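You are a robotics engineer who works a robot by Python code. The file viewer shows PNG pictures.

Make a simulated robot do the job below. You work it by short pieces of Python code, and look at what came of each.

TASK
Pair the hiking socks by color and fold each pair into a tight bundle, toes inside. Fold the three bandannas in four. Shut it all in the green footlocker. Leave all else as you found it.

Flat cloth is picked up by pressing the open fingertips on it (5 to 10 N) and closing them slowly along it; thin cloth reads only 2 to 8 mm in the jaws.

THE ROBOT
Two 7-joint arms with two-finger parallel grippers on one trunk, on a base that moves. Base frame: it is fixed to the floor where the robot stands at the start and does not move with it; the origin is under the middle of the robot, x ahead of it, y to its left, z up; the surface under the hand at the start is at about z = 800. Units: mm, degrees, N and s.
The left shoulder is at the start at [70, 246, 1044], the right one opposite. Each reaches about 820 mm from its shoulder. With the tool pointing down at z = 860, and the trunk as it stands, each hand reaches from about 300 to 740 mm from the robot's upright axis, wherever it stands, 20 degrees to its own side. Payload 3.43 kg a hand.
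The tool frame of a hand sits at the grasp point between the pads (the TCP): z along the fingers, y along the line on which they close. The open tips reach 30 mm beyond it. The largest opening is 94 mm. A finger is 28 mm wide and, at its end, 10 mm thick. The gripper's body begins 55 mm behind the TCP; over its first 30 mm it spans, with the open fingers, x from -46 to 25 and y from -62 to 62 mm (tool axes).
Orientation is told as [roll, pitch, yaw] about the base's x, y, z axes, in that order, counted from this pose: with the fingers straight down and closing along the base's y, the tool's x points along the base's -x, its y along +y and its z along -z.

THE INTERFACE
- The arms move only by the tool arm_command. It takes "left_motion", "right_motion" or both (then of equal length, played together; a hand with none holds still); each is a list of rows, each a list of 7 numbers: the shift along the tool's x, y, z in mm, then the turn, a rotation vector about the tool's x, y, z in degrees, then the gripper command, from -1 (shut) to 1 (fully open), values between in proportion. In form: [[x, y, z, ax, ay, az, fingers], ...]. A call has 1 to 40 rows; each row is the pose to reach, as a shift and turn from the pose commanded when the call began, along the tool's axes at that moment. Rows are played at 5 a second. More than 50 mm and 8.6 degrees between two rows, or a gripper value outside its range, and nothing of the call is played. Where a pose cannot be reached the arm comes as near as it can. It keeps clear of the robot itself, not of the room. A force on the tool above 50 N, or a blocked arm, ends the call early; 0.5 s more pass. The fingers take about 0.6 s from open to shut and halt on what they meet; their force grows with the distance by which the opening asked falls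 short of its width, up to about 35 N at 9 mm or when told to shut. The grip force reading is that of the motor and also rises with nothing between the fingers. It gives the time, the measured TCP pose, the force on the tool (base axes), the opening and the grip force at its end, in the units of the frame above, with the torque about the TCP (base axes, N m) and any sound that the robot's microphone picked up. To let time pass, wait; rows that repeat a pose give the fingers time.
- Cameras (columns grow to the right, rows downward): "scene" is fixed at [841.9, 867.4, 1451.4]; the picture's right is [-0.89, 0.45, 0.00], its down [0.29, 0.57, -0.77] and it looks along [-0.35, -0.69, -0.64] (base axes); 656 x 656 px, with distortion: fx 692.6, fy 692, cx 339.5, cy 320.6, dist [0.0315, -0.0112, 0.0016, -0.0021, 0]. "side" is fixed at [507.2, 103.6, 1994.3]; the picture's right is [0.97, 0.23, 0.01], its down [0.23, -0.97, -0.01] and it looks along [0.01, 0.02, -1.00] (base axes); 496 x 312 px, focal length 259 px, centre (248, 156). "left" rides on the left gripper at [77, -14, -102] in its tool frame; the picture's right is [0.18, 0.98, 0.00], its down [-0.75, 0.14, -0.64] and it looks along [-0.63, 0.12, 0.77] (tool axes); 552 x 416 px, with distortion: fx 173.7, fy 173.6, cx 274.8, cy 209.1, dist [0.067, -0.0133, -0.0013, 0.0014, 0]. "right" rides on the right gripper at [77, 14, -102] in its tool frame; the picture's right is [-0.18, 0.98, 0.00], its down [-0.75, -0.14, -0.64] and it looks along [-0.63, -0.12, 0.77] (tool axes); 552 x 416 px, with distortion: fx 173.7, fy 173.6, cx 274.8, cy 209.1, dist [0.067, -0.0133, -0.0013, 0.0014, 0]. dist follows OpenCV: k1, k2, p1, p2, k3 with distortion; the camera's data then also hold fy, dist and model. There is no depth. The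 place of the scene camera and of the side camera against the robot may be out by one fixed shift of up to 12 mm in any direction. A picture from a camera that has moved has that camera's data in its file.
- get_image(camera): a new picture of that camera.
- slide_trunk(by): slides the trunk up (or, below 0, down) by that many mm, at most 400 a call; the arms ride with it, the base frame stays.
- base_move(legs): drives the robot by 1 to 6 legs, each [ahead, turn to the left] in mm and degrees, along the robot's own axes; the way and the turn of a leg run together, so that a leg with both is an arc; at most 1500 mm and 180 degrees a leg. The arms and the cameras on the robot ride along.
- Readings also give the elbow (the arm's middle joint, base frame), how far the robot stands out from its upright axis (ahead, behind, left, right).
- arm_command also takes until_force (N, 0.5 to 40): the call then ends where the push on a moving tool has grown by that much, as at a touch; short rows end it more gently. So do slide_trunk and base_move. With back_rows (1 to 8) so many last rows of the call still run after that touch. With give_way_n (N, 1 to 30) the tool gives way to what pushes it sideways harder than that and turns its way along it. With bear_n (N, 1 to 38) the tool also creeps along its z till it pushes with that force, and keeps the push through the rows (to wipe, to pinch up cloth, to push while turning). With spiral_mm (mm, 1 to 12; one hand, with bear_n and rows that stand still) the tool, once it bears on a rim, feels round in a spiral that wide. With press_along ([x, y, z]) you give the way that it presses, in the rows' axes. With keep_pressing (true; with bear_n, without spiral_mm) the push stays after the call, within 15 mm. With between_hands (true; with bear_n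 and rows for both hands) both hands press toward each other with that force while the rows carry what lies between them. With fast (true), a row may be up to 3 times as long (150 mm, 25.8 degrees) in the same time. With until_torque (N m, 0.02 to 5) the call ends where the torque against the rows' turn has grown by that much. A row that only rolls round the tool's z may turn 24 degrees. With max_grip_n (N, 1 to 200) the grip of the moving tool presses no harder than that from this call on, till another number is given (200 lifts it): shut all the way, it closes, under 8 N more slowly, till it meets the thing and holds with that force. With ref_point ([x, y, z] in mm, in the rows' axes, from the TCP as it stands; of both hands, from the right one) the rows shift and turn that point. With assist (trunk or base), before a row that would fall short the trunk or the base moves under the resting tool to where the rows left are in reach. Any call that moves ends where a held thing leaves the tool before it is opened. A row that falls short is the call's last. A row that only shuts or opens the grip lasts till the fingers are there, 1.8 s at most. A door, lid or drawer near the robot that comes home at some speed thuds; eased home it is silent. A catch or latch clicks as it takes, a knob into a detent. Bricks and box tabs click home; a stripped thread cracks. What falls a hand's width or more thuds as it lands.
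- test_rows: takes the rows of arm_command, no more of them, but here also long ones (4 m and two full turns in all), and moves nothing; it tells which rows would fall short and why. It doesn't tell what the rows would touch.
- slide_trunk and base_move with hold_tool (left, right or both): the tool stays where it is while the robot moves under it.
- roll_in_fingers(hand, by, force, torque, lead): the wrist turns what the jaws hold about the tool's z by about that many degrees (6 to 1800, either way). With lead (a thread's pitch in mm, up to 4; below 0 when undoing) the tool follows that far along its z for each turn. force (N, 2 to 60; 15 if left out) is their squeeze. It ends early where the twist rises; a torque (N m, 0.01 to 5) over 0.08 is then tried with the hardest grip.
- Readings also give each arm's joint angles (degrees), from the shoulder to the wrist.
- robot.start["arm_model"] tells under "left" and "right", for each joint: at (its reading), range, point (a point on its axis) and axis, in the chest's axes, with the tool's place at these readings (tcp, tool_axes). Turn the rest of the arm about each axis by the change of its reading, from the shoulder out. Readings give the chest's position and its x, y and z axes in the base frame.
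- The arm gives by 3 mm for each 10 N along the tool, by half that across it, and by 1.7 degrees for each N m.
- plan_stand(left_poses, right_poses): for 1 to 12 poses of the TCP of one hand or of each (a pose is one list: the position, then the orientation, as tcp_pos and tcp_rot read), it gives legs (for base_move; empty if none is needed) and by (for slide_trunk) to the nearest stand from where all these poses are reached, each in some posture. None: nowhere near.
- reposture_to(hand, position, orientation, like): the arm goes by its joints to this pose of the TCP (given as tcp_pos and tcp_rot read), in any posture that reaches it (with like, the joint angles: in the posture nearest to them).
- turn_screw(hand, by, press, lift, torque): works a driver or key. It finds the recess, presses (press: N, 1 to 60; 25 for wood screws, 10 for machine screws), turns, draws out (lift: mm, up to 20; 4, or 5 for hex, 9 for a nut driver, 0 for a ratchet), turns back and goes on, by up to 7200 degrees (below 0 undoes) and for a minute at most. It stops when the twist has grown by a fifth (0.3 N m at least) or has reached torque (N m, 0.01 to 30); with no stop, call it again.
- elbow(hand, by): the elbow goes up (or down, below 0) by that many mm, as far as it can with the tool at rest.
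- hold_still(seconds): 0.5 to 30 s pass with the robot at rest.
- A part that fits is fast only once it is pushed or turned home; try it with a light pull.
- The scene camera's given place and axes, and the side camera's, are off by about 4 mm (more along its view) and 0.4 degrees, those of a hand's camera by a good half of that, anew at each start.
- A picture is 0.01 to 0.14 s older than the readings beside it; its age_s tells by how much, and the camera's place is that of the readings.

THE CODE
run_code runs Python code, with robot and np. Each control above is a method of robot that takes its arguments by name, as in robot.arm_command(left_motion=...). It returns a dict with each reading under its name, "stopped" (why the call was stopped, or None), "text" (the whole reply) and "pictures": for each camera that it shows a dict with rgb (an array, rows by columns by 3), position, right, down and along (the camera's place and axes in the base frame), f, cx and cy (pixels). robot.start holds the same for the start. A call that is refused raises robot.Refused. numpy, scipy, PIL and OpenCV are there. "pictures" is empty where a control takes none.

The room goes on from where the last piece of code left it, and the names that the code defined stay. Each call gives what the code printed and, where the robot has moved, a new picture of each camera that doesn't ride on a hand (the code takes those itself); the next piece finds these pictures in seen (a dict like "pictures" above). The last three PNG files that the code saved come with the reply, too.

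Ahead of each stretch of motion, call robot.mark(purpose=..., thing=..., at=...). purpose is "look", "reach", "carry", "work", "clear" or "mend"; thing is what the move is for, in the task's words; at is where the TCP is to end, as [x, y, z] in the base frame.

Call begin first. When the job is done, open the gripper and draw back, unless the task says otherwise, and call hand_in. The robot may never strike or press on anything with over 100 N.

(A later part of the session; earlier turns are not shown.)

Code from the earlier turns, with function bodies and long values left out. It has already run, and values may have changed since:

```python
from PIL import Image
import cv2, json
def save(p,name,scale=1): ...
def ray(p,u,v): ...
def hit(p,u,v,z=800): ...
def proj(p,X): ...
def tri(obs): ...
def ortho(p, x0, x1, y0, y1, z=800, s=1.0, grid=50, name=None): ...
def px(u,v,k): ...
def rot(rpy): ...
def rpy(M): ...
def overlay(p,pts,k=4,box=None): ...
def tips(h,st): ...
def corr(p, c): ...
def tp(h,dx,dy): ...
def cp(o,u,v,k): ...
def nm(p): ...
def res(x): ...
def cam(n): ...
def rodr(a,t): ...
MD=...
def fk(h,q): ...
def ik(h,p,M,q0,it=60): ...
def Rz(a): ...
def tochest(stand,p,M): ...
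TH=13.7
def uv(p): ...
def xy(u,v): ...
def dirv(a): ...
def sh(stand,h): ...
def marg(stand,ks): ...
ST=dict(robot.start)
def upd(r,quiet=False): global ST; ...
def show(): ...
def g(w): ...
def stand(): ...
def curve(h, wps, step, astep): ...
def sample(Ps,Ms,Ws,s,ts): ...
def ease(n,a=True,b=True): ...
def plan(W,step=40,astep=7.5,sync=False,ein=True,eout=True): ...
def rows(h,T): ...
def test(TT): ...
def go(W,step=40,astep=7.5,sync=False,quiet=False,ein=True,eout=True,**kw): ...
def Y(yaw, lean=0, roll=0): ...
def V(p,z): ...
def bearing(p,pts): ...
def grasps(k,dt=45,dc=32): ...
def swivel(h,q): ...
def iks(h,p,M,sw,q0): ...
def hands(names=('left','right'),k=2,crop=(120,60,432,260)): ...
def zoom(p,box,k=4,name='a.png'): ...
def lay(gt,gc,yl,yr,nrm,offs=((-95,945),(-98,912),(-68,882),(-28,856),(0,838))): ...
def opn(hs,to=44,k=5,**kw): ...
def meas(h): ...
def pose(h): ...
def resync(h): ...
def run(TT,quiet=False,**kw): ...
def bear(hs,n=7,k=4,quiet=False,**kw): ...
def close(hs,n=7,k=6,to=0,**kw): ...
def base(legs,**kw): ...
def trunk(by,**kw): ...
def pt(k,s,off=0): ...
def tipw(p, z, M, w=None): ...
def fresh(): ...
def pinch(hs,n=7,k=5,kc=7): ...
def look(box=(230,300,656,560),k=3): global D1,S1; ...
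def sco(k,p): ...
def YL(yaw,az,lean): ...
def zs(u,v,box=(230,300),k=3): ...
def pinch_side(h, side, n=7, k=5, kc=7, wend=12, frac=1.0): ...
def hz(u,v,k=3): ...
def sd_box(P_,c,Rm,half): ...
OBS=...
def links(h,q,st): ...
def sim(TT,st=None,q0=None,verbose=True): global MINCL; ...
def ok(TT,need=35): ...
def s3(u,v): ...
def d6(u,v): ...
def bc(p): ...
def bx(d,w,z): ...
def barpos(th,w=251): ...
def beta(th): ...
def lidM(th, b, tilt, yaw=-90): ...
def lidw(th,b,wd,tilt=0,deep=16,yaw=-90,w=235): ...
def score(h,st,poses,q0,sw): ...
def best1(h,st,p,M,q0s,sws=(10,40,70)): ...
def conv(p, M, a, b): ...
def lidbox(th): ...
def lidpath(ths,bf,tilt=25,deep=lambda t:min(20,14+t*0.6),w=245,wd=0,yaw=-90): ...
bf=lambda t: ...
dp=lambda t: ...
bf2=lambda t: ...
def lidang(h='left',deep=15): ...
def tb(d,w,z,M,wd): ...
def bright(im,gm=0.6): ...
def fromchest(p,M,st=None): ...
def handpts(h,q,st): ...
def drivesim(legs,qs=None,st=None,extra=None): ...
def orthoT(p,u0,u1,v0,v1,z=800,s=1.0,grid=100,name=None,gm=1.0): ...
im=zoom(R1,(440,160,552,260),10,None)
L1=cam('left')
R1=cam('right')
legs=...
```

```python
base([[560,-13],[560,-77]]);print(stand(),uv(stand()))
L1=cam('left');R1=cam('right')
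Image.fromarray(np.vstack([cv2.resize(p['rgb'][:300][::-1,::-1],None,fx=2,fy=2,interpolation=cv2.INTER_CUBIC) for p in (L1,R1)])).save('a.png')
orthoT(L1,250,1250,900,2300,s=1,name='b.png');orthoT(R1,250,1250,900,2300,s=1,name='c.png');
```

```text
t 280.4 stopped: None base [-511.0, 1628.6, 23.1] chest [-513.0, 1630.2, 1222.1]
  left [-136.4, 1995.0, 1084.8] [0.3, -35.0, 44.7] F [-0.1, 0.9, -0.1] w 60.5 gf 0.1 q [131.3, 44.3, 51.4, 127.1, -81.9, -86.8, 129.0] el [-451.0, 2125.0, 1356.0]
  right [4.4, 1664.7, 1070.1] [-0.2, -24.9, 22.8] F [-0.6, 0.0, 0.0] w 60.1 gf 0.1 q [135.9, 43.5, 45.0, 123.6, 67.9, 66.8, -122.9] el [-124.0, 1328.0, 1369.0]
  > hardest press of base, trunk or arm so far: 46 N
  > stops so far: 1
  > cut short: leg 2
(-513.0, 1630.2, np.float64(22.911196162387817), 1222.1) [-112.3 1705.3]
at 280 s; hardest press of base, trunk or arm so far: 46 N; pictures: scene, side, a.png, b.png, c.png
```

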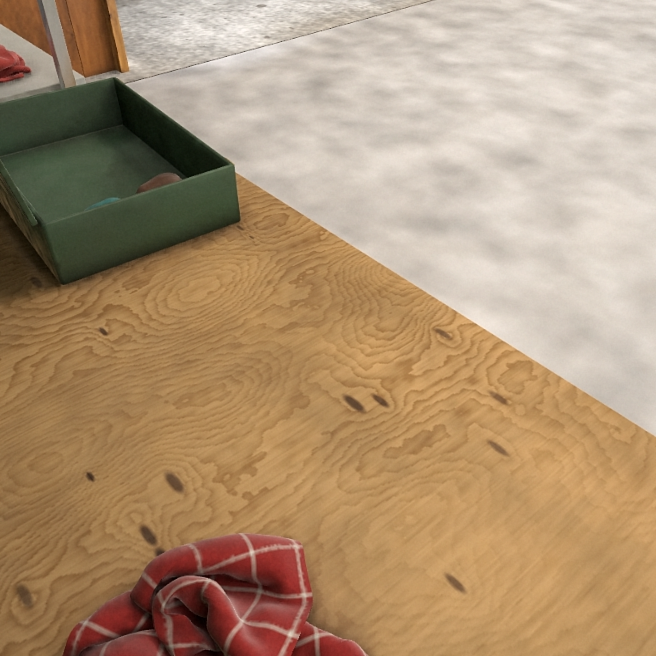

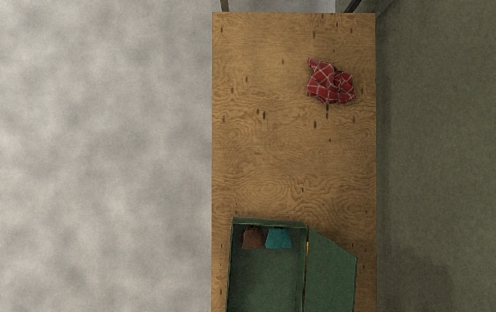

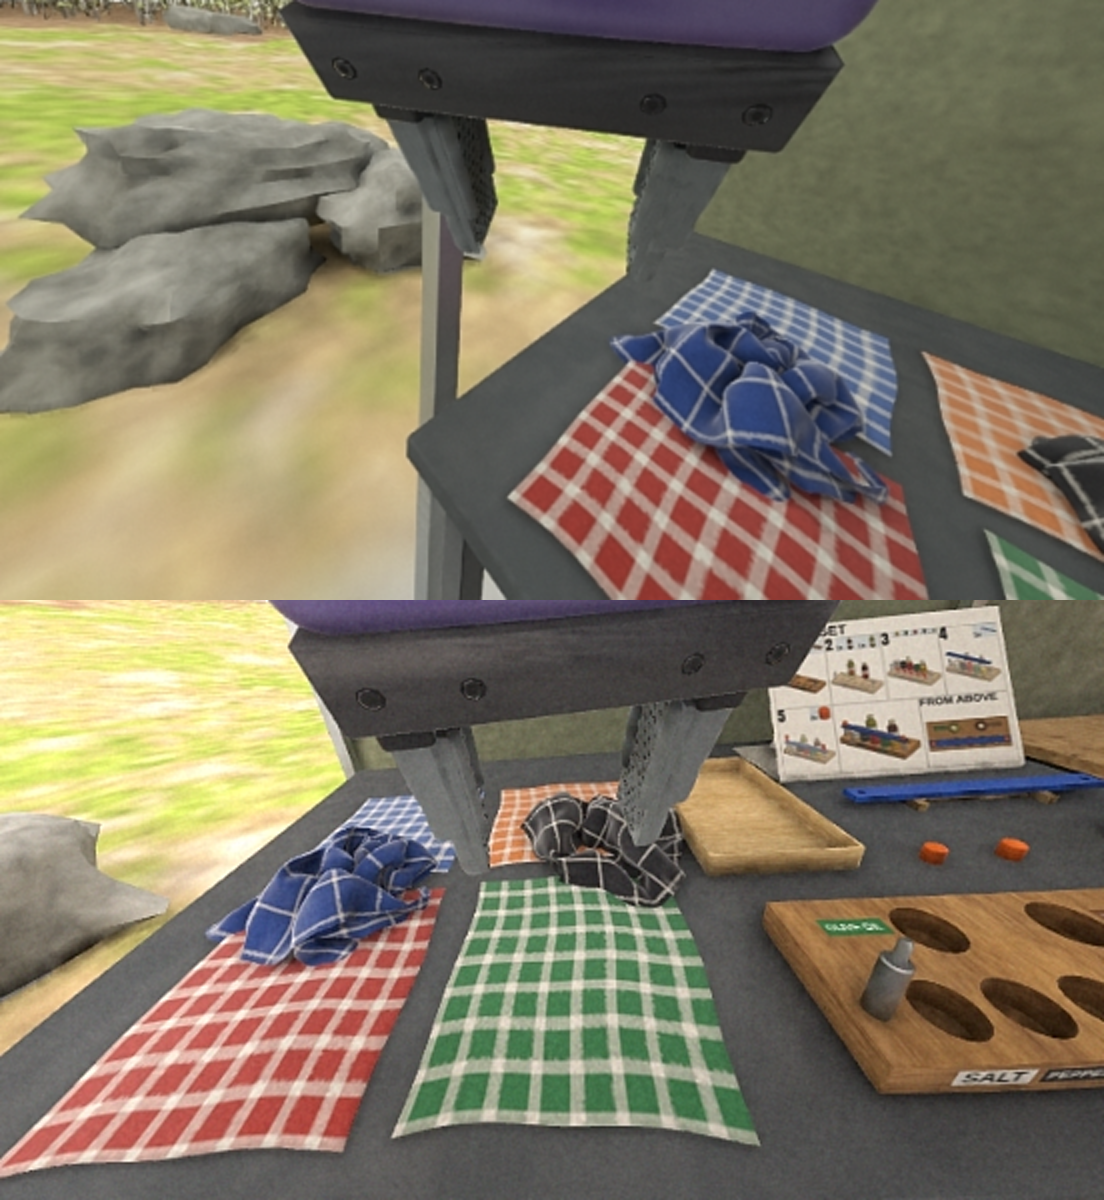

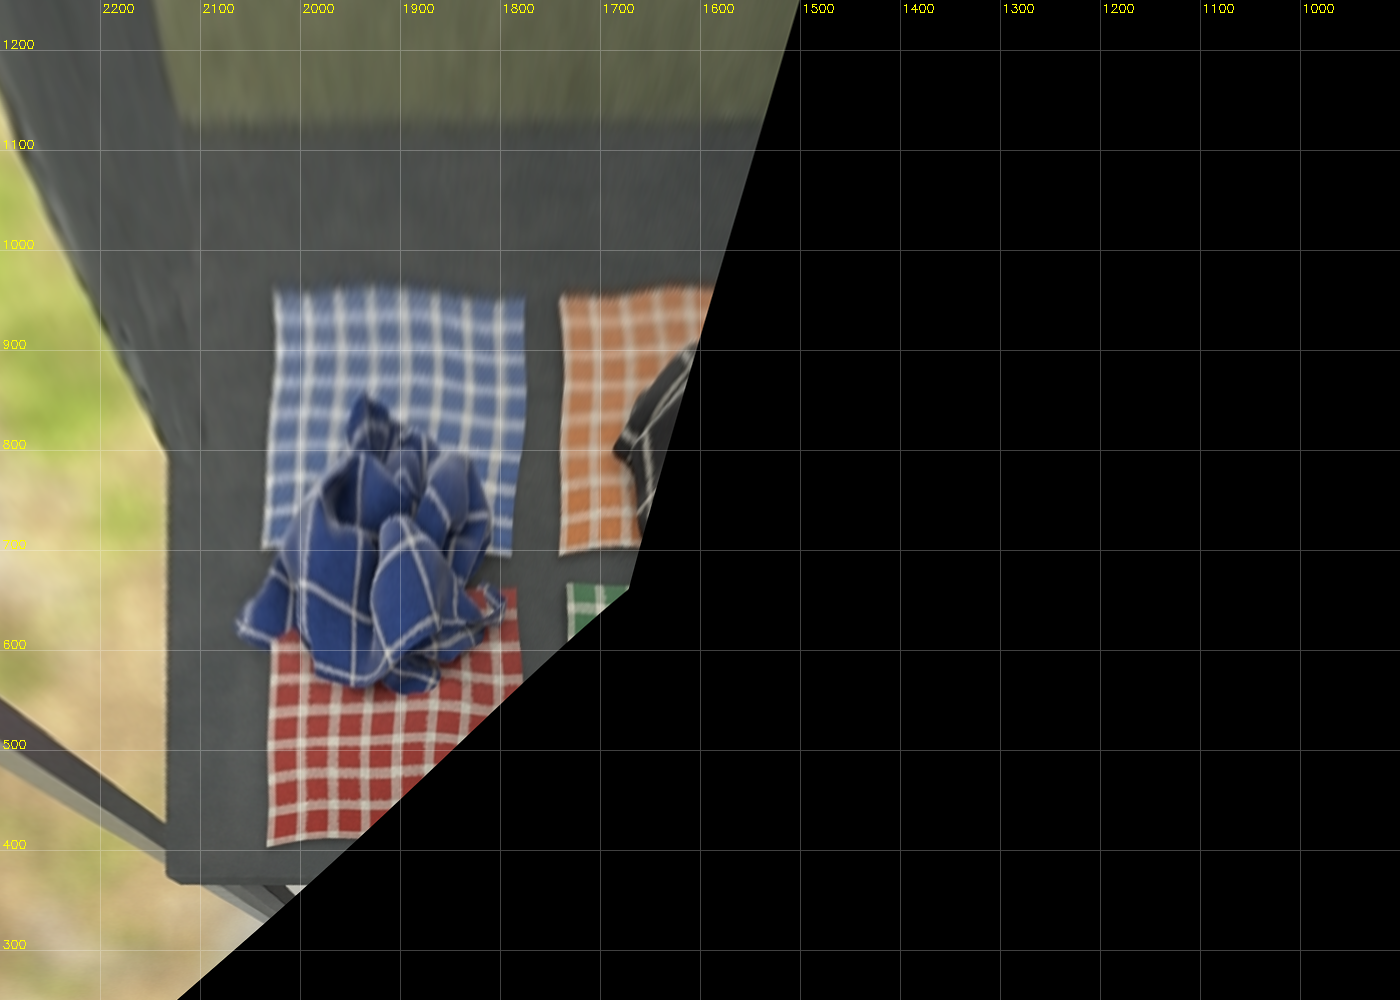

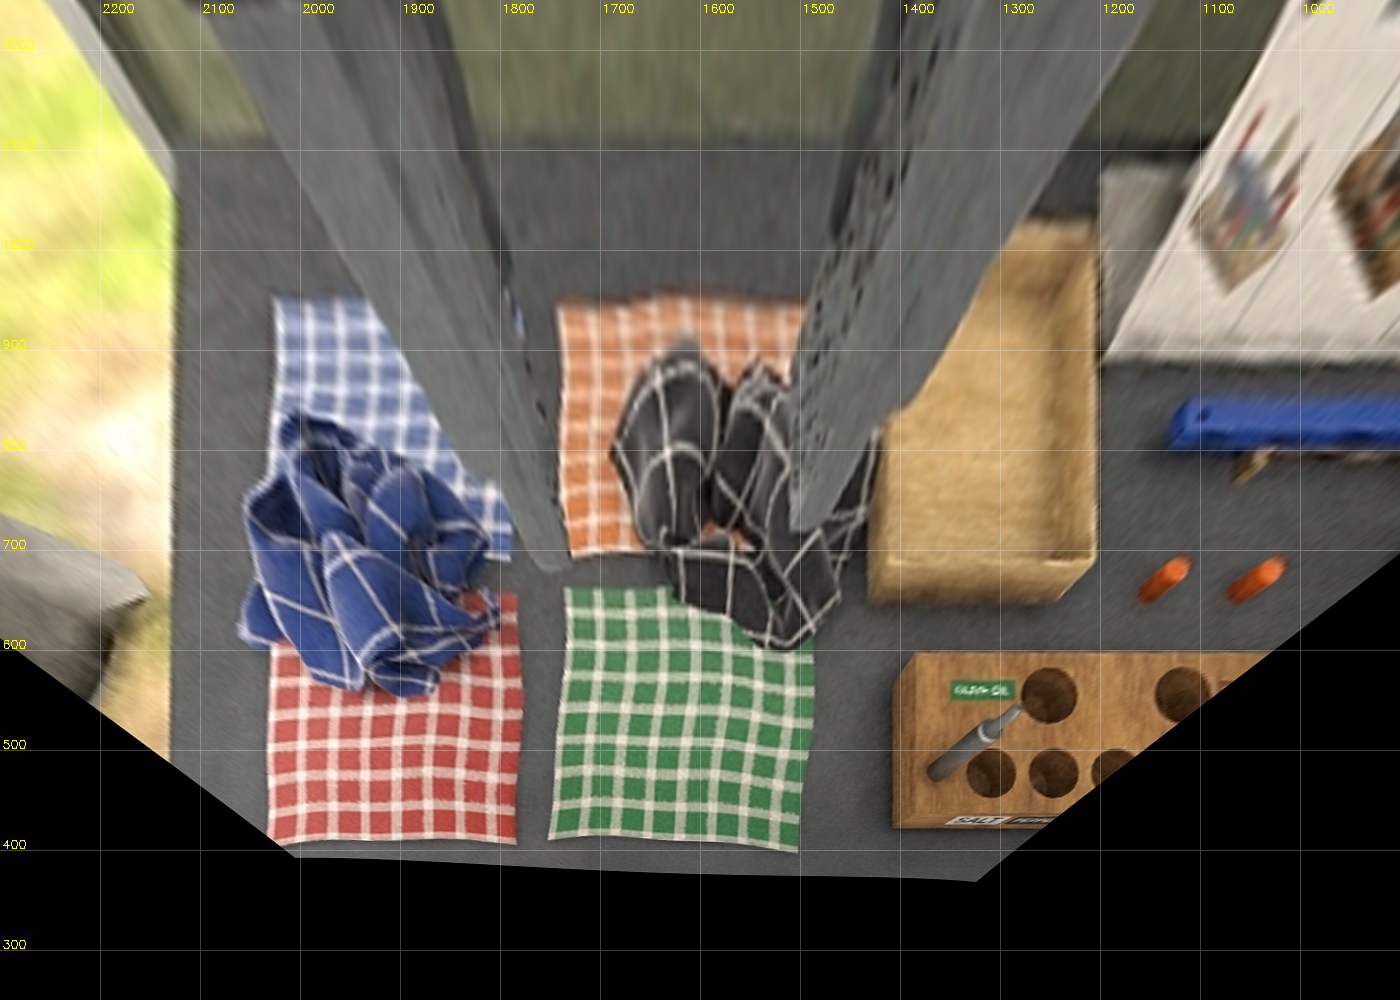

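```python
def upz(p,box,k,gm=1.0):
    im=zoom(p,box,k,None)[::-1,::-1]
    return np.ascontiguousarray(bright(im,gm) if gm!=1 else im)
Image.fromarray(upz(L1,(90,35,260,160),7,0.8)).save('a.png')
Image.fromarray(upz(R1,(190,130,310,220),10,0.65)).save('b.png')
Image.fromarray(upz(R1,(320,105,460,200),9,0.8)).save('c.png')
```

```text
at 280 s; hardest press of base, trunk or arm so far: 46 N; pictures: a.png, b.png, c.png
```

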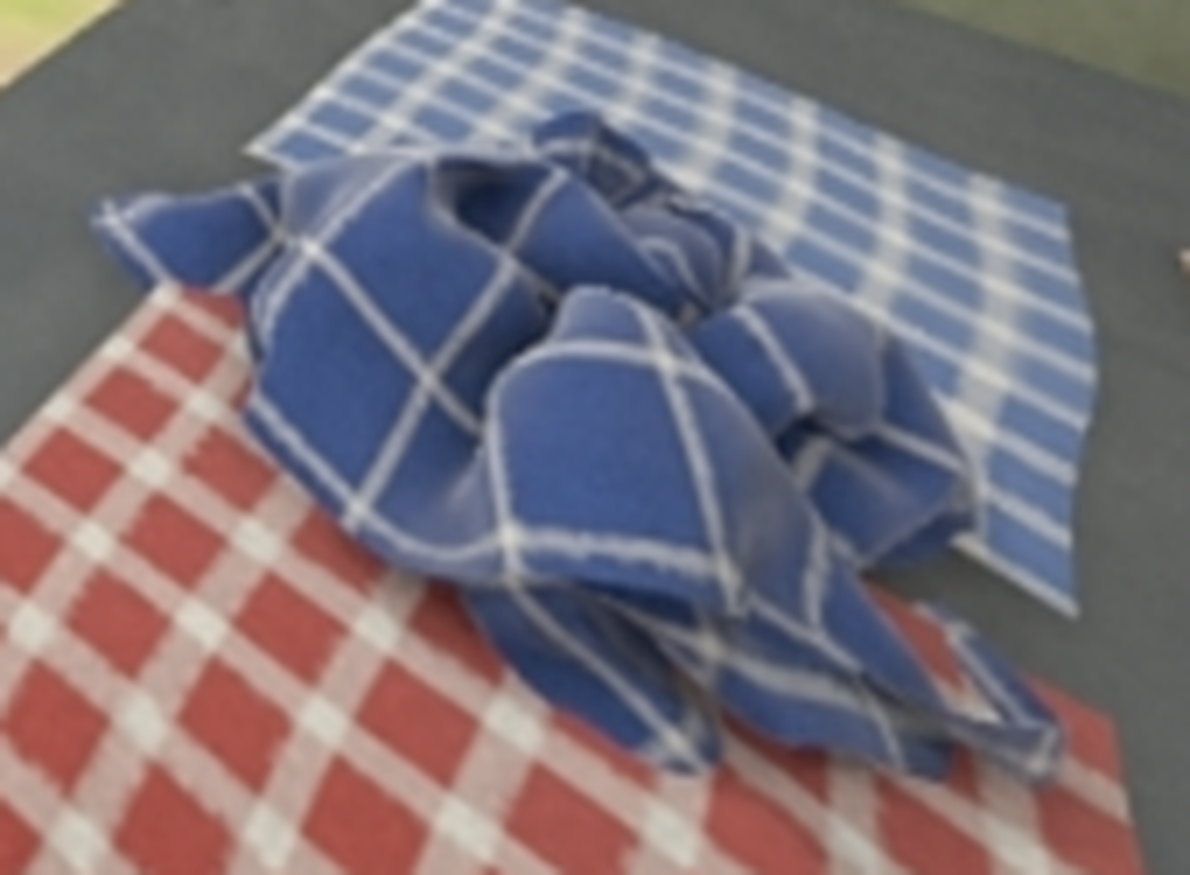

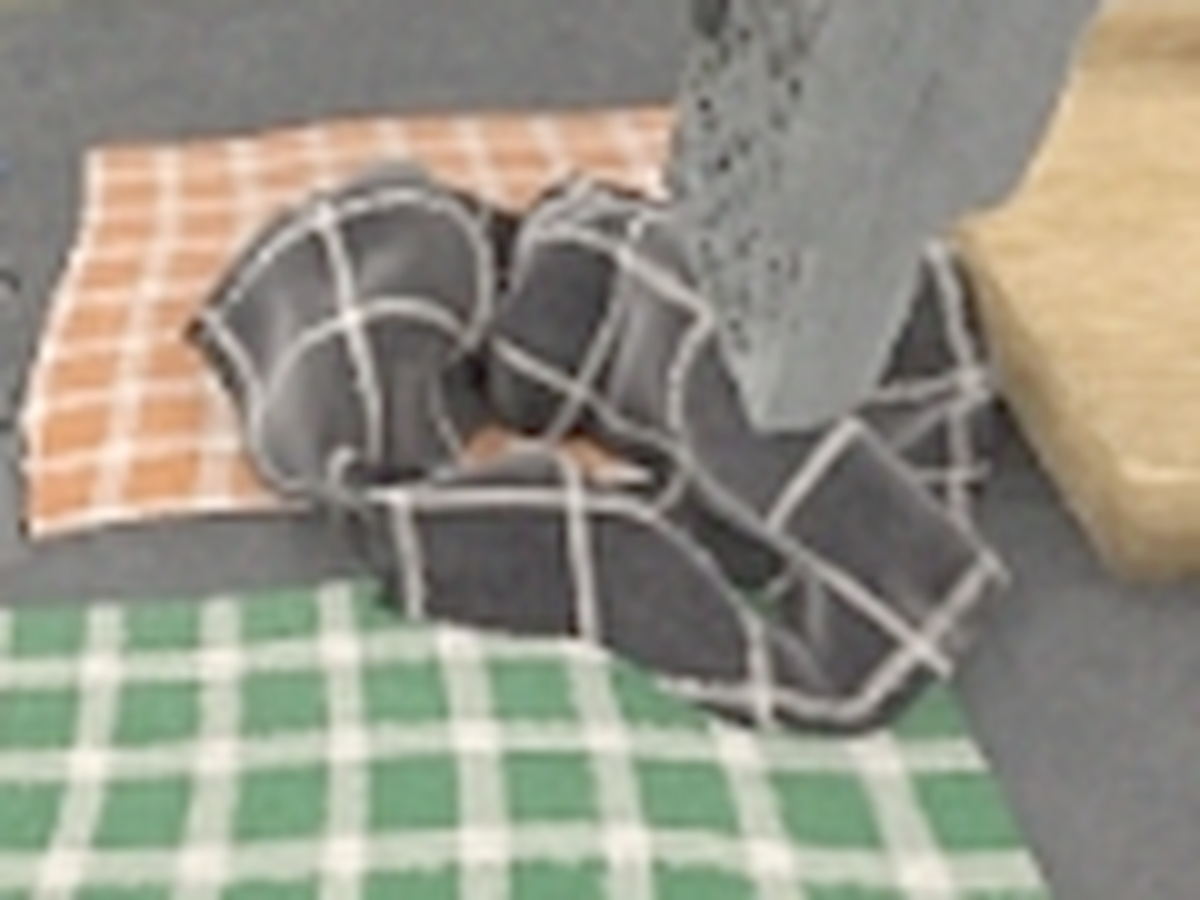

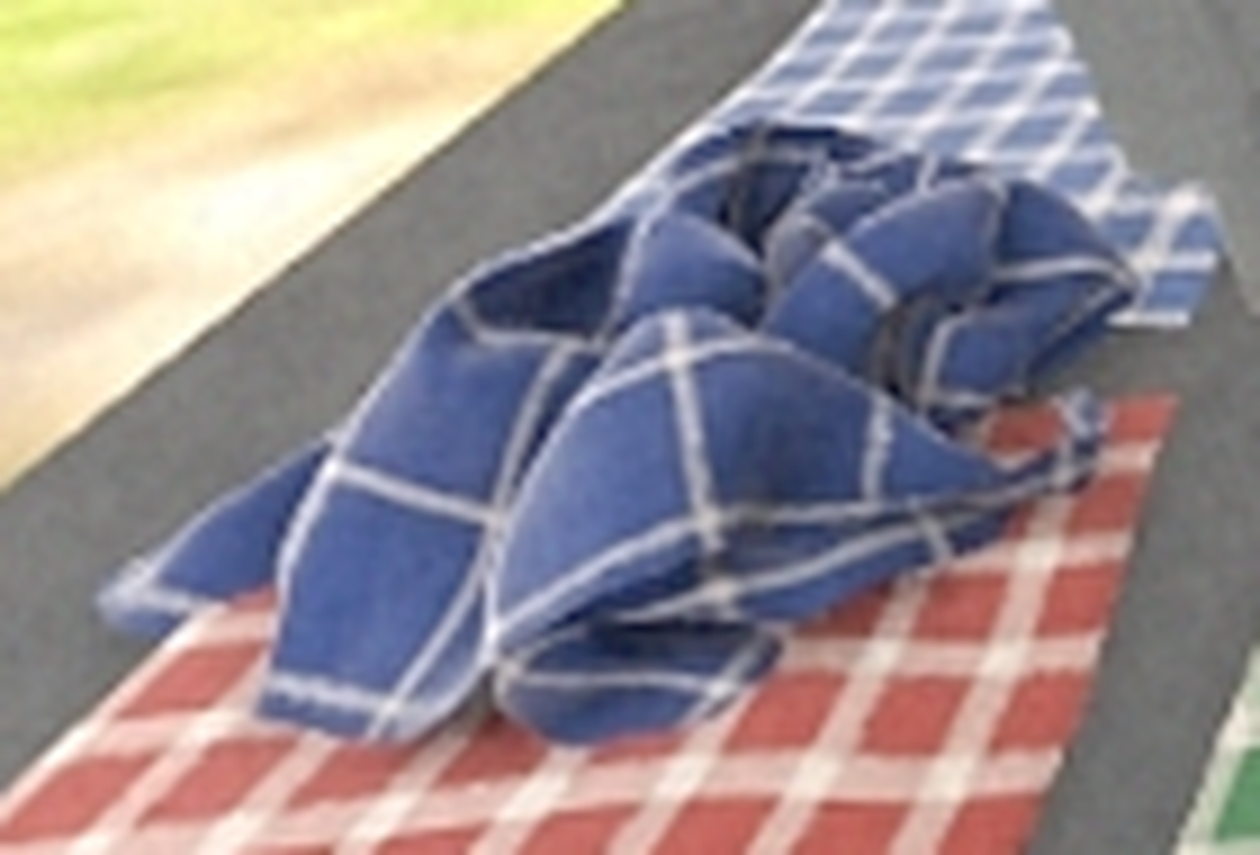

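```python
fresh();show()
L1=cam('left');R1=cam('right');S1=cam('scene');D1=cam('side')
Image.fromarray(cv2.resize(bright(L1['rgb'],0.8),None,fx=2,fy=2,interpolation=cv2.INTER_CUBIC)).save('a.png')
Image.fromarray(cv2.resize(bright(R1['rgb'],0.8),None,fx=2,fy=2,interpolation=cv2.INTER_CUBIC)).save('b.png')
Image.fromarray(cv2.resize(S1['rgb'],None,fx=1.6,fy=1.6,interpolation=cv2.INTER_CUBIC)).save('c.png')
```

```text
t 280.4 stopped: None base [-511.0, 1628.6, 23.1] chest [-513.0, 1630.2, 1222.1]
  left [-136.4, 1995.0, 1084.8] [0.3, -35.0, 44.7] F [-0.1, 0.9, -0.1] w 60.5 gf 0.1 q [131.3, 44.3, 51.4, 127.1, -81.9, -86.8, 129.0] el [-451.0, 2125.0, 1356.0]
  right [4.4, 1664.7, 1070.1] [-0.2, -24.9, 22.8] F [-0.6, 0.0, 0.0] w 60.1 gf 0.1 q [135.9, 43.5, 45.0, 123.6, 67.9, 66.8, -122.9] el [-124.0, 1328.0, 1369.0]
  > hardest press of base, trunk or arm so far: 46 N
  > stops so far: 1
  > cut short: leg 2
at 280 s; hardest press of base, trunk or arm so far: 46 N; pictures: a.png, b.png, c.png
```

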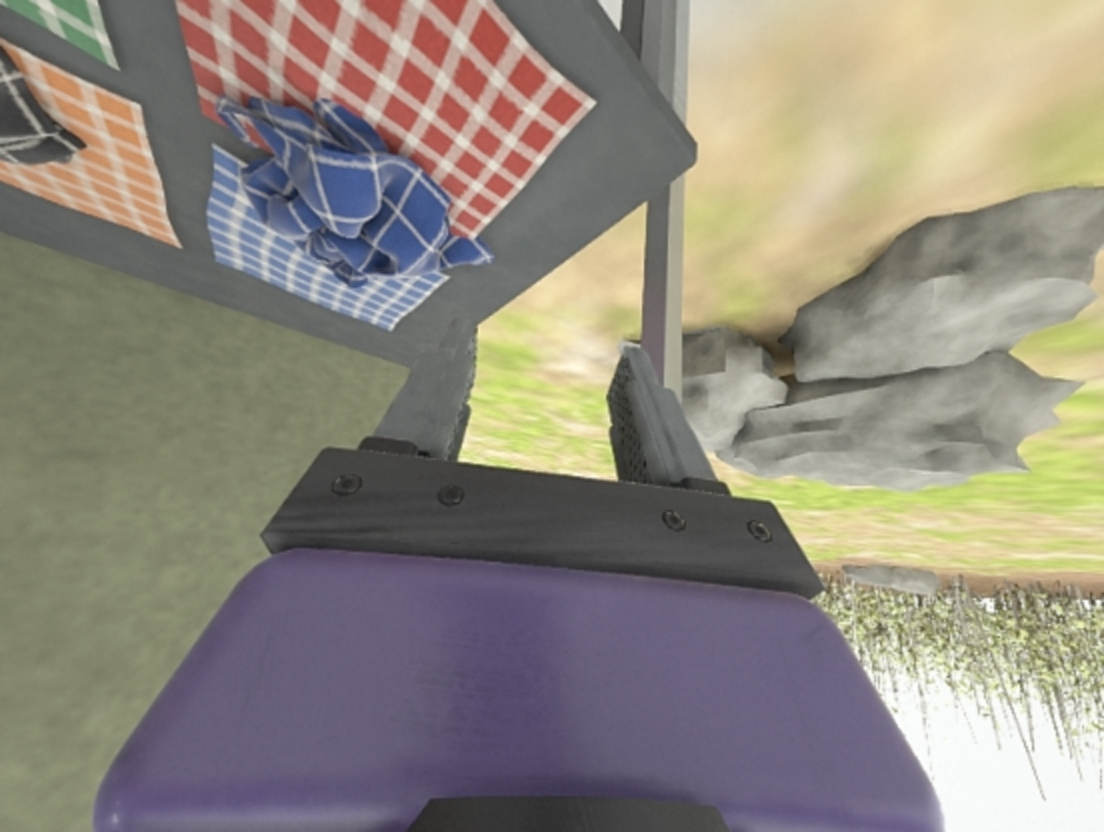

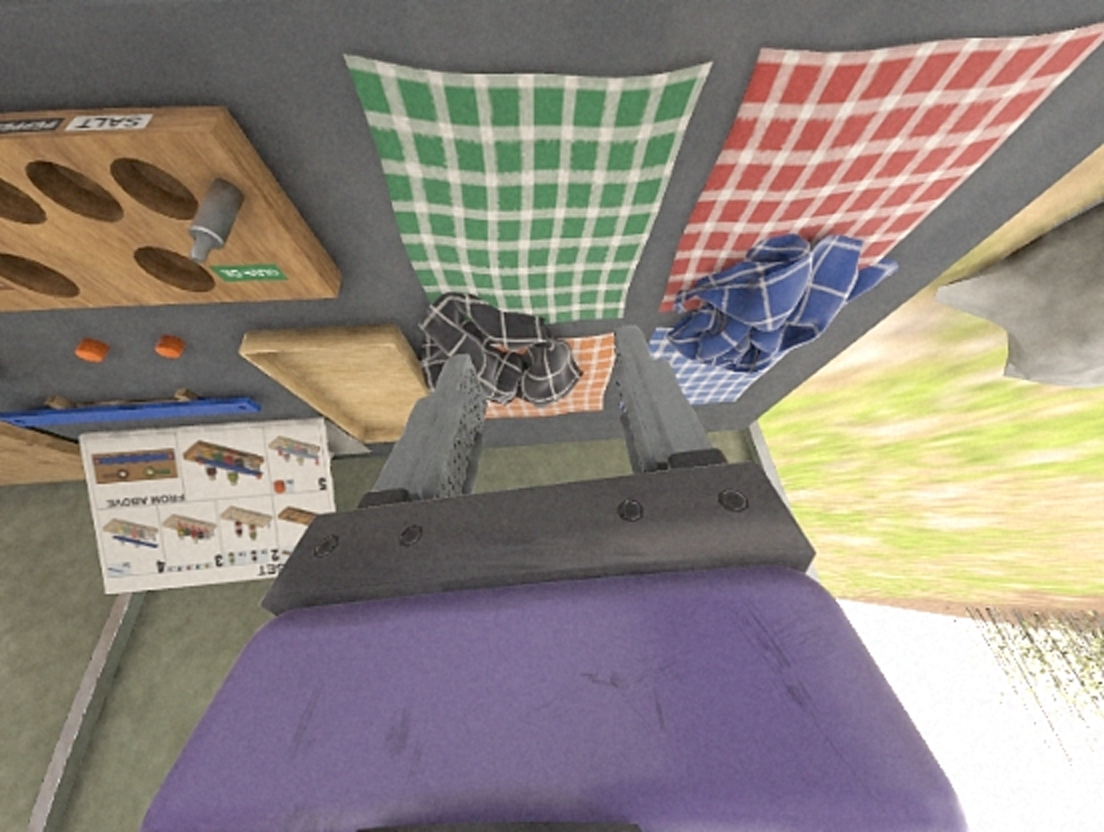

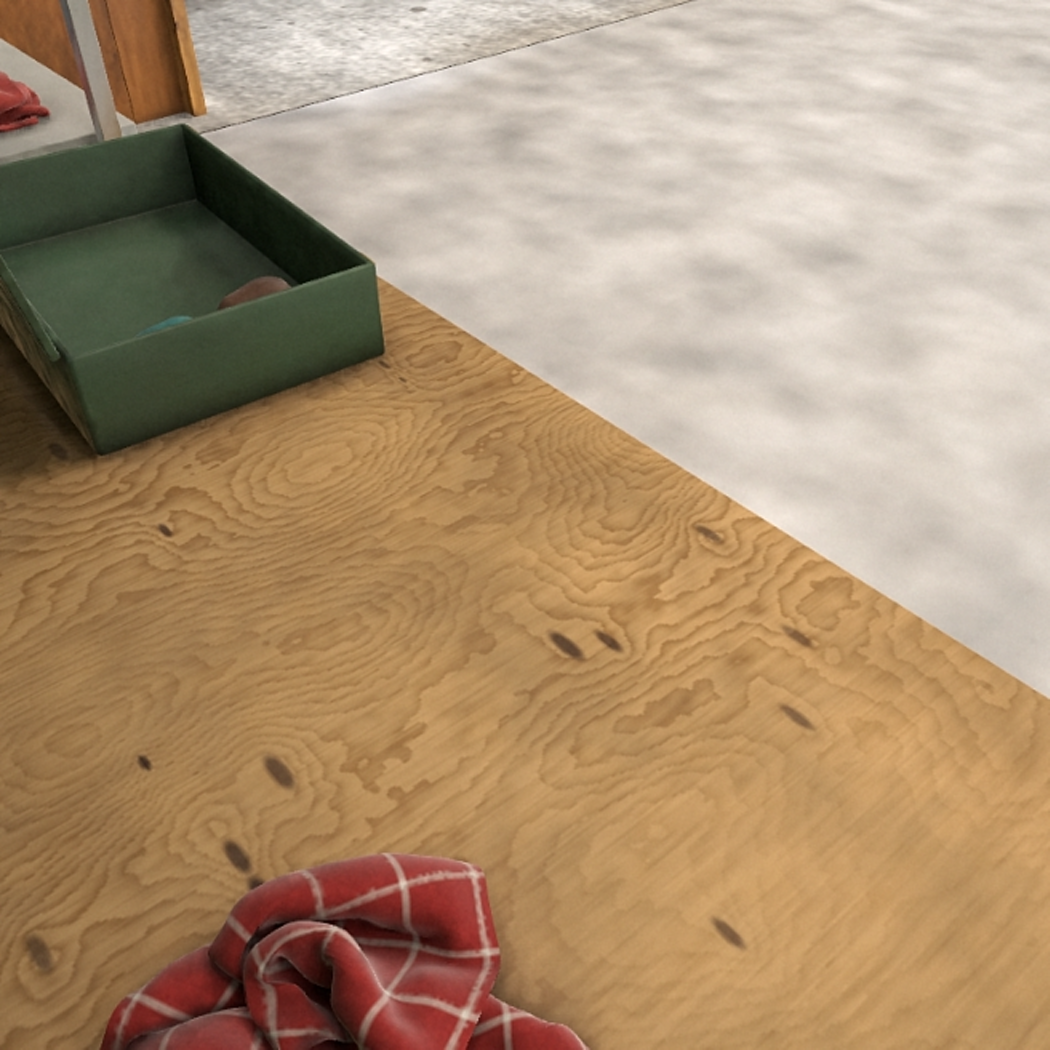

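```python
for legs in ([[250,-24]],[[290,-26]],[[60,-30],[220,0]],[[120,-32],[170,8]]):
    st=drivesim(legs)
    print(legs,'rel heading',st[2]-TH)
    for h,P in (('left',(660,1930)),('right',(720,1560))):
        TT={h:(np.array([V(xy(*P),z) for z in (1050,1000,950,900,860,950,1050,1150,1250)]),np.array([Y(st[2]+(10 if h=='left' else 0),l) for l in (-20,-15,-10,-10,-10,-10,-20,-35,-50)]),np.zeros(9))}
        sim(TT,st=st)
a=orthoT(L1,480,900,1700,2140,z=815,s=2.0,grid=50,name='a.png',gm=0.8)
b=orthoT(R1,480,920,1350,1800,z=815,s=2.0,grid=50,name='b.png',gm=0.6)
```

```text
end -269 1677 -1 uv [ 136. 1693.] [((-23, -344, 1674, 6), ('left', 'postL2')), ((15, -269, 1677, -1), ('right', 'rack')), ((197, -269, 1677, -1), ('body', 'rack')), ((220, -269, 1677, -1), ('left', 'rack')), ((235, -269, 1677, -1), ('right', 'table3'))]
[[250, -24]] rel heading -14.788803837612175
left n 9 maxerr 0.3 qend [ 161.   96.   52.  136.  -76. -103.   82.] qmin [ 113.   69.   33.  112.  -91. -103.   71.] qmax [161.  96.  52. 136. -76. -56.  82.] clear postL2 -85 elbow end [-174. 2212. 1212.]
right n 9 maxerr 0.5 qend [ 138.    7.   59.   88.   70.   69. -117.] qmin [  88.   -5.   54.   51.   70.   65. -143.] qmax [ 138.    7.   59.   88.   88.   72. -117.] clear rack 35 elbow end [  -0. 1414. 1429.]
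end -230 1680 -3 uv [ 175. 1686.] [((-29, -335, 1677, 6), ('left', 'postL2')), ((15, -230, 1680, -3), ('right', 'rack')), ((165, -230, 1680, -3), ('body', 'rack')), ((195, -230, 1680, -3), ('left', 'rack')), ((224, -230, 1680, -3), ('body', 'table3'))]
[[290, -26]] rel heading -16.78880383761219
left n 9 maxerr 8.2 qend [ 155.  104.   67.  141.  -66. -114.   82.] qmin [ 129.   78.   15.  121.  -98. -115.   72.] qmax [155. 109.  67. 141. -66. -58.  82.] clear postL2 -91 elbow end [-140. 2209. 1176.]
right n 9 maxerr 0.4 qend [ 142.    7.   61.   94.   69.   72. -113.] qmin [  91.   -4.   53.   63.   69.   64. -133.] qmax [ 142.    7.   61.   94.   85.   72. -113.] clear rack 34 elbow end [  18. 1411. 1441.]
end -236 1611 -7 uv [ 152. 1621.] [((15, -236, 1611, -7), ('right', 'rack')), ((64, -460, 1639, -4), ('left', 'postL2')), ((98, -236, 1611, -7), ('left', 'rack')), ((200, -236, 1611, -7), ('body', 'rack')), ((235, -236, 1611, -7), ('right', 'table3'))]
[[60, -30], [220, 0]] rel heading -20.788803837612182
left n 9 maxerr 0.4 qend [ 151.  120.   77.  136.  -64. -117.   62.] qmin [ 139.  120.   23.  116.  -99. -118.   47.] qmax [151. 127.  77. 136. -64. -94.  62.] clear postL2 -5 elbow end [-155. 2116. 1114.]
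right n 9 maxerr 6.0 qend [ 111.   -7.   93.   73.   27.  107. -134.] qmin [  69.  -20.   60.   35.   27.   78. -147.] qmax [ 111.   -7.   93.   73.   85.  107. -130.] clear rack 16 elbow end [  73. 1391. 1326.]
end -226 1629 -1 uv [ 166. 1637.] [((15, -226, 1629, -1), ('right', 'rack')), ((39, -419, 1647, -3), ('left', 'postL2')), ((146, -395, 1644, -9), ('left', 'rack')), ((166, -226, 1629, -1), ('body', 'rack')), ((235, -226, 1629, -1), ('right', 'table3'))]
[[120, -32], [170, 8]] rel heading -14.788803837612186
left n 9 maxerr 0.3 qend [ 158.  110.   64.  139.  -70. -114.   74.] qmin [ 136.   82.   10.  116.  -94. -115.   64.] qmax [158. 114.  64. 139. -70. -58.  74.] clear postL2 -52 elbow end [-162. 2155. 1147.]
right n 9 maxerr 0.4 qend [ 141.    2.   62.   90.   71.   74. -113.] qmin [  90.   -9.   54.   57.   71.   66. -133.] qmax [ 141.    2.   62.   90.   86.   74. -113.] clear rack 31 elbow end [  34. 1396. 1438.]
at 280 s; hardest press of base, trunk or arm so far: 46 N; pictures: a.png, b.png
```

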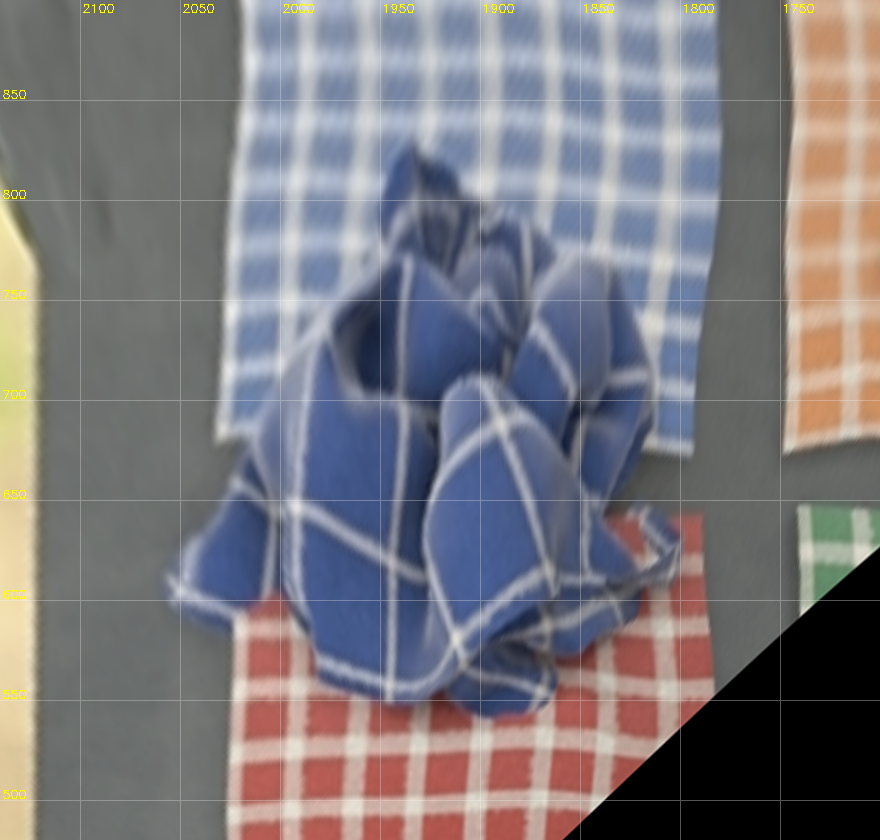

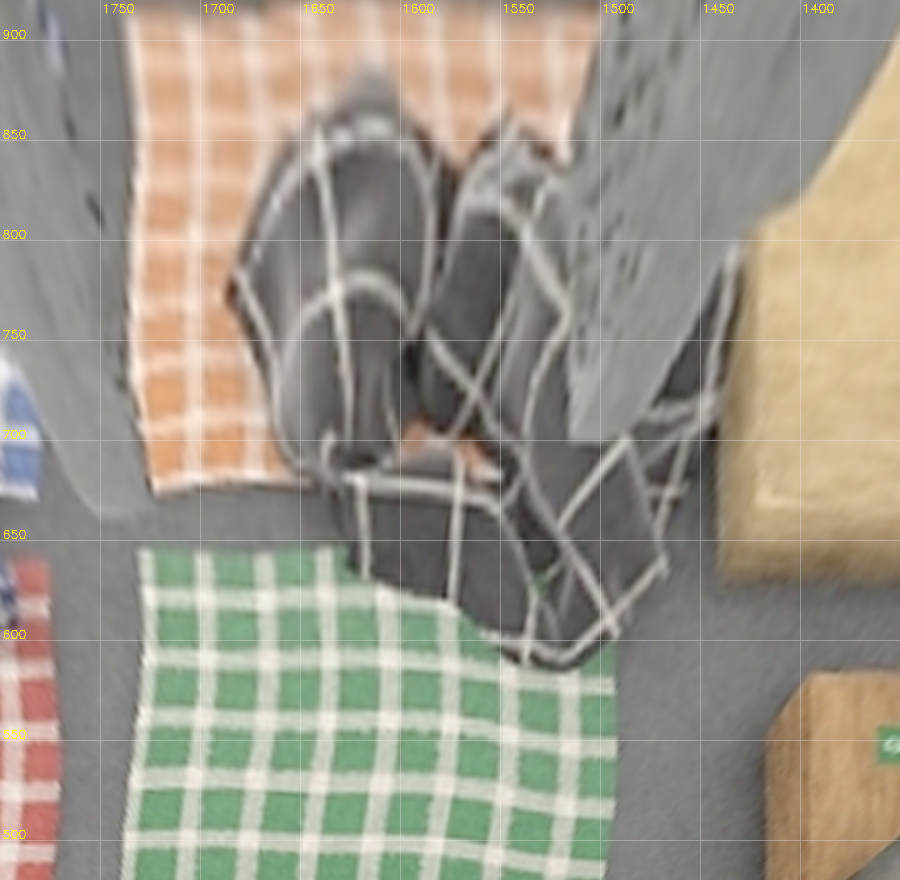

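```python
print({h:swivel(h,np.array(ST[h+'_joint angles'])) for h in('left','right')}, MD['left']['rg'].T, MD['right']['rg'].T)
def pathq(h,st,poses,q):
    qs=[];es=[];cl={k:1e9 for k in OBS}
    for p,M in poses:
        q,e=ik(h,*tochest(st,p,M),q);qs.append(q);es.append(e)
        pts,rad=links(h,q,st)
        for k,o in OBS.items(): cl[k]=min(cl[k],(sd_box(pts,*o)-rad).min())
    k=min(cl,key=cl.get);qs=np.array(qs);rg=MD[h]['rg']
    return round(max(es),1),k,round(cl[k]),round(min((qs-rg[:,0]).min(),(rg[:,1]-qs).min())),qs
zs=np.r_[np.arange(1000,840,-40),np.arange(850,1481,45)]
for (u0,v0,hd) in [(60,1700,-5),(90,1660,-5),(90,1640,0),(120,1660,-10),(60,1660,-5)]:
    st=(*xy(u0,v0),hd+TH,1222)
    for sw in (10,25,40,None):
        out=[]
        for h,P,yaw in (('left',(640,1850),0),('right',(760,1640),10)):
            ln=np.r_[np.full(4,-15),np.interp(zs[4:],[900,1480],[-15,-65])]
            poses=[(V(xy(*P),z),Y(TH+yaw,l)) for z,l in zip(zs,ln)]
            q0=np.array(ST[h+'_joint angles'])
            if sw is not None: q0,e=iks(h,*tochest(st,*poses[0]),sw,q0)
            out.append(pathq(h,st,poses,q0)[:4])
        print((u0,v0,hd),sw,out)
```

```text
{'left': np.float64(61.17867655588606), 'right': np.float64(57.482917016524745)} [[ -66.  -23. -147.    2. -164. -164. -172.]
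 [ 170.  147.  147.  144.  164.  164.  172.]] [[ -66.  -23. -147.    2. -164. -164. -172.]
 [ 170.  147.  147.  144.  164.  164.  172.]]
(60, 1700, -5) 10 [(np.float64(0.3), 'postL2', 87, 3), (np.float64(30.0), 'rack', 60, 3)]
(60, 1700, -5) 25 [(np.float64(0.3), 'postL2', 83, 3), (np.float64(30.0), 'rack', 60, 3)]
(60, 1700, -5) 40 [(np.float64(0.3), 'postL2', 35, 3), (np.float64(30.0), 'rack', 60, 3)]
(60, 1700, -5) None [(np.float64(0.0), 'postL2', -31, 21), (np.float64(30.0), 'rack', 60, 3)]
(90, 1660, -5) 10 [(np.float64(0.4), 'postL2', 61, 3), (np.float64(16.4), 'rack', 53, 3)]
(90, 1660, -5) 25 [(np.float64(0.4), 'postL2', 61, 3), (np.float64(16.4), 'rack', 53, 3)]
(90, 1660, -5) 40 [(np.float64(0.4), 'postL2', 43, 3), (np.float64(16.4), 'rack', 53, 3)]
(90, 1660, -5) None [(np.float64(0.4), 'postL2', -28, 16), (np.float64(16.4), 'rack', 53, 3)]
(90, 1640, 0) 10 [(np.float64(0.5), 'postL2', 101, 3), (np.float64(5.2), 'rack', 52, 3)]
(90, 1640, 0) 25 [(np.float64(0.5), 'postL2', 101, 3), (np.float64(5.2), 'rack', 52, 3)]
(90, 1640, 0) 40 [(np.float64(0.5), 'postL2', 58, 3), (np.float64(5.2), 'rack', 52, 3)]
(90, 1640, 0) None [(np.float64(0.0), 'postL2', -6, 20), (np.float64(5.2), 'rack', 52, 3)]
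(120, 1660, -10) 10 [(np.float64(117.7), 'table3', 121, 3), (np.float64(11.9), 'rack', 52, 3)]
(120, 1660, -10) 25 [(np.float64(0.5), 'postL2', -9, 3), (np.float64(11.9), 'rack', 52, 3)]
(120, 1660, -10) 40 [(np.float64(0.5), 'postL2', -9, 3), (np.float64(11.9), 'rack', 52, 3)]
(120, 1660, -10) None [(np.float64(0.0), 'postL2', -56, 9), (np.float64(11.9), 'rack', 52, 3)]
(60, 1660, -5) 10 [(np.float64(0.4), 'postL2', 91, 3), (np.float64(36.6), 'rack', 50, 3)]
(60, 1660, -5) 25 [(np.float64(0.2), 'postL2', 91, 3), (np.float64(36.6), 'rack', 50, 3)]
(60, 1660, -5) 40 [(np.float64(0.2), 'postL2', 54, 3), (np.float64(36.6), 'rack', 50, 3)]
(60, 1660, -5) None [(np.float64(0.0), 'postL2', -8, 20), (np.float64(36.6), 'rack', 50, 3)]
at 280 s; hardest press of base, trunk or arm so far: 46 N; pictures: none, as the robot has not moved
```

```python
for (u0,v0,hd) in [(80,1620,10),(100,1600,10),(100,1580,15),(80,1640,15),(90,1620,20),(110,1640,20),(70,1680,20)]:
    st=(*xy(u0,v0),hd+TH,1222)
    out=[]
    for h,P,yaw in (('left',(640,1850),5),('left',(620,1980),10),('right',(760,1640),15),('right',(640,1540),15)):
        ln=np.r_[np.full(4,-15),np.interp(zs[4:],[900,1480],[-15,-65])]
        poses=[(V(xy(*P),z),Y(TH+yaw,l)) for z,l in zip(zs,ln)]
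        q0=np.array(ST[h+'_joint angles'])
        r=pathq(h,st,poses,q0);out.append((float(r[0]),)+r[1:4])
    print((u0,v0,hd),out)
```

```text
(80, 1620, 10) [(0.0, 'postL2', 41, 27), (0.0, 'postL2', 24, 24), (0.1, 'rack', 58, 10), (0.0, 'rack', -3, 7)]
(100, 1600, 10) [(0.0, 'postL2', 40, 25), (0.0, 'postL2', 27, 22), (0.2, 'rack', 55, 15), (0.0, 'rack', -3, 6)]
(100, 1580, 15) [(0.3, 'postL2', 68, 29), (0.1, 'postL2', 51, 26), (0.1, 'rack', 55, 20), (0.3, 'rack', -3, 3)]
(80, 1640, 15) [(0.1, 'postL2', 46, 30), (0.0, 'postL2', 25, 28), (0.1, 'rack', 63, 15), (0.1, 'rack', -2, 3)]
(90, 1620, 20) [(0.3, 'postL2', 67, 33), (0.0, 'postL2', 44, 31), (0.1, 'rack', 64, 17), (0.4, 'rack', -2, 3)]
(110, 1640, 20) [(0.0, 'postL2', 39, 31), (0.0, 'postL2', 20, 29), (0.0, 'rack', 68, 13), (0.4, 'rack', -2, 3)]
(70, 1680, 20) [(0.1, 'postL2', 53, 22), (0.0, 'postL2', 23, 32), (0.1, 'rack', 72, 15), (0.5, 'rack', -1, 3)]
at 280 s; hardest press of base, trunk or arm so far: 46 N; pictures: none, as the robot has not moved
```

```python
for legs in ([[130,0]],[[150,-9]],[[130,-5]],[[20,-20],[125,24]],[[20,-28],[140,34]]):
    st=drivesim(legs)
    out=[]
    for h,P,yaw in (('left',(640,1850),0),('left',(620,1980),5),('right',(760,1640),15),('right',(640,1540),15)):
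        ln=np.r_[np.full(4,-22),np.interp(zs[4:],[900,1480],[-22,-60])]
        poses=[(V(xy(*P),z),Y(TH+yaw,l)) for z,l in zip(zs,ln)]
        q0=np.array(ST[h+'_joint angles'])
        r=pathq(h,st,poses,q0);out.append((float(r[0]),)+r[1:4])
    print(legs,round(st[2]-TH),out)
```

```text
end -393 1681 23 uv [  16. 1726.] [((82, -393, 1681, 23), ('left', 'postL2')), ((90, -489, 1640, 23), ('right', 'rack')), ((235, -393, 1681, 23), ('right', 'table3')), ((251, -393, 1681, 23), ('left', 'table3')), ((264, -393, 1681, 23), ('body', 'rack'))]
[[130, 0]] 9 [(0.1, 'postL2', 34, 29), (0.1, 'postL2', 5, 31), (20.0, 'rack', 67, 3), (4.1, 'rack', -8, 3)]
end -371 1678 14 uv [  37. 1718.] [((27, -371, 1678, 14), ('right', 'rack')), ((34, -371, 1678, 14), ('left', 'postL2')), ((235, -371, 1678, 14), ('right', 'table3')), ((251, -371, 1678, 14), ('left', 'table3')), ((257, -371, 1678, 14), ('body', 'rack'))]
[[150, -9]] 0 [(0.2, 'postL2', -11, 27), (0.0, 'postL2', -26, 21), (24.3, 'rack', 62, 3), (1.7, 'rack', -10, 3)]
end -391 1676 18 uv [  17. 1721.] [((58, -391, 1676, 18), ('right', 'rack')), ((74, -391, 1676, 18), ('left', 'postL2')), ((235, -391, 1676, 18), ('right', 'table3')), ((251, -391, 1676, 18), ('left', 'table3')), ((269, -391, 1676, 18), ('body', 'rack'))]
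[[130, -5]] 4 [(0.0, 'postL2', 17, 32), (0.1, 'postL2', -3, 27), (26.8, 'rack', 63, 3), (4.0, 'rack', -9, 3)]
end -374 1667 27 uv [  32. 1708.] [((15, -463, 1638, 9), ('right', 'rack')), ((71, -374, 1667, 27), ('left', 'postL2')), ((235, -374, 1667, 27), ('right', 'table3')), ((238, -374, 1667, 27), ('body', 'rack')), ((251, -374, 1667, 27), ('left', 'table3'))]
[[20, -20], [125, 24]] 13 [(0.1, 'postL2', 43, 27), (0.5, 'postL2', 14, 32), (4.6, 'rack', 64, 3), (0.1, 'rack', -9, 3)]
end -358 1662 29 uv [  45. 1699.] [((15, -443, 1634, 7), ('right', 'rack')), ((65, -358, 1662, 29), ('left', 'postL2')), ((194, -493, 1633, -5), ('left', 'rack')), ((221, -358, 1662, 29), ('body', 'rack')), ((235, -358, 1662, 29), ('right', 'table3'))]
[[20, -28], [140, 34]] 15 [(0.1, 'postL2', 41, 27), (0.0, 'postL2', 14, 32), (0.1, 'rack', 64, 4), (0.1, 'rack', -9, 3)]
at 280 s; hardest press of base, trunk or arm so far: 46 N; pictures: none, as the robot has not moved
```

```python
legs=[[25,-36],[160,44]]
st=drivesim(legs)
out=[]
for h,P,yaw in (('left',(640,1850),0),('left',(620,1980),5),('right',(760,1640),15),('right',(640,1540),15)):
    ln=np.r_[np.full(4,-20),np.interp(zs[4:],[900,1480],[-20,-60])]
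    poses=[(V(xy(*P),z),Y(TH+yaw,l)) for z,l in zip(zs,ln)]
    r=pathq(h,st,poses,np.array(ST[h+'_joint angles']));out.append((float(r[0]),)+r[1:4])
print(out)
robot.mark(purpose='reach',thing='blue and black bandannas',at=[*xy(640,1850),1000])
base(legs);print(uv(stand()),stand()[2]-TH)
L0=L1;R0=R1
L1=cam('left');R1=cam('right')
Image.fromarray(cv2.resize(bright(L1['rgb'],0.8),None,fx=2,fy=2,interpolation=cv2.INTER_CUBIC)).save('a.png')
Image.fromarray(cv2.resize(bright(R1['rgb'],0.7),None,fx=2,fy=2,interpolation=cv2.INTER_CUBIC)).save('b.png')
```

```text
end -334 1656 31 uv [  68. 1689.] [((15, -409, 1629, 9), ('right', 'rack')), ((60, -420, 1628, 6), ('left', 'postL2')), ((120, -488, 1632, -13), ('left', 'rack')), ((195, -334, 1656, 31), ('body', 'rack')), ((235, -334, 1656, 31), ('right', 'table3'))]
[(0.1, 'postL2', 35, 28), (0.0, 'postL2', 12, 32), (0.1, 'rack', 66, 9), (0.4, 'rack', -7, 3)]
t 285.0 stopped: None base [-326.3, 1652.1, 30.5] chest [-326.2, 1656.1, 1222.1]
  left [-2.0, 2068.1, 1084.6] [0.2, -35.0, 52.4] F [-0.4, 1.1, -0.6] w 60.5 gf 0.1 q [131.5, 44.2, 51.2, 127.2, -81.9, -86.7, 129.0] el [-331.0, 2154.0, 1356.0]
  right [181.8, 1759.6, 1070.2] [-0.3, -24.9, 30.5] F [-0.1, -0.5, -0.2] w 60.1 gf 0.0 q [135.9, 43.5, 44.9, 123.7, 68.0, 66.8, -122.9] el [100.0, 1408.0, 1369.0]
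  > hardest press of base, trunk or arm so far: 46 N
  > stops so far: 1
[  75.3 1686.2] 16.916894759722048
at 285 s; hardest press of base, trunk or arm so far: 46 N; pictures: scene, side, a.png, b.png
```

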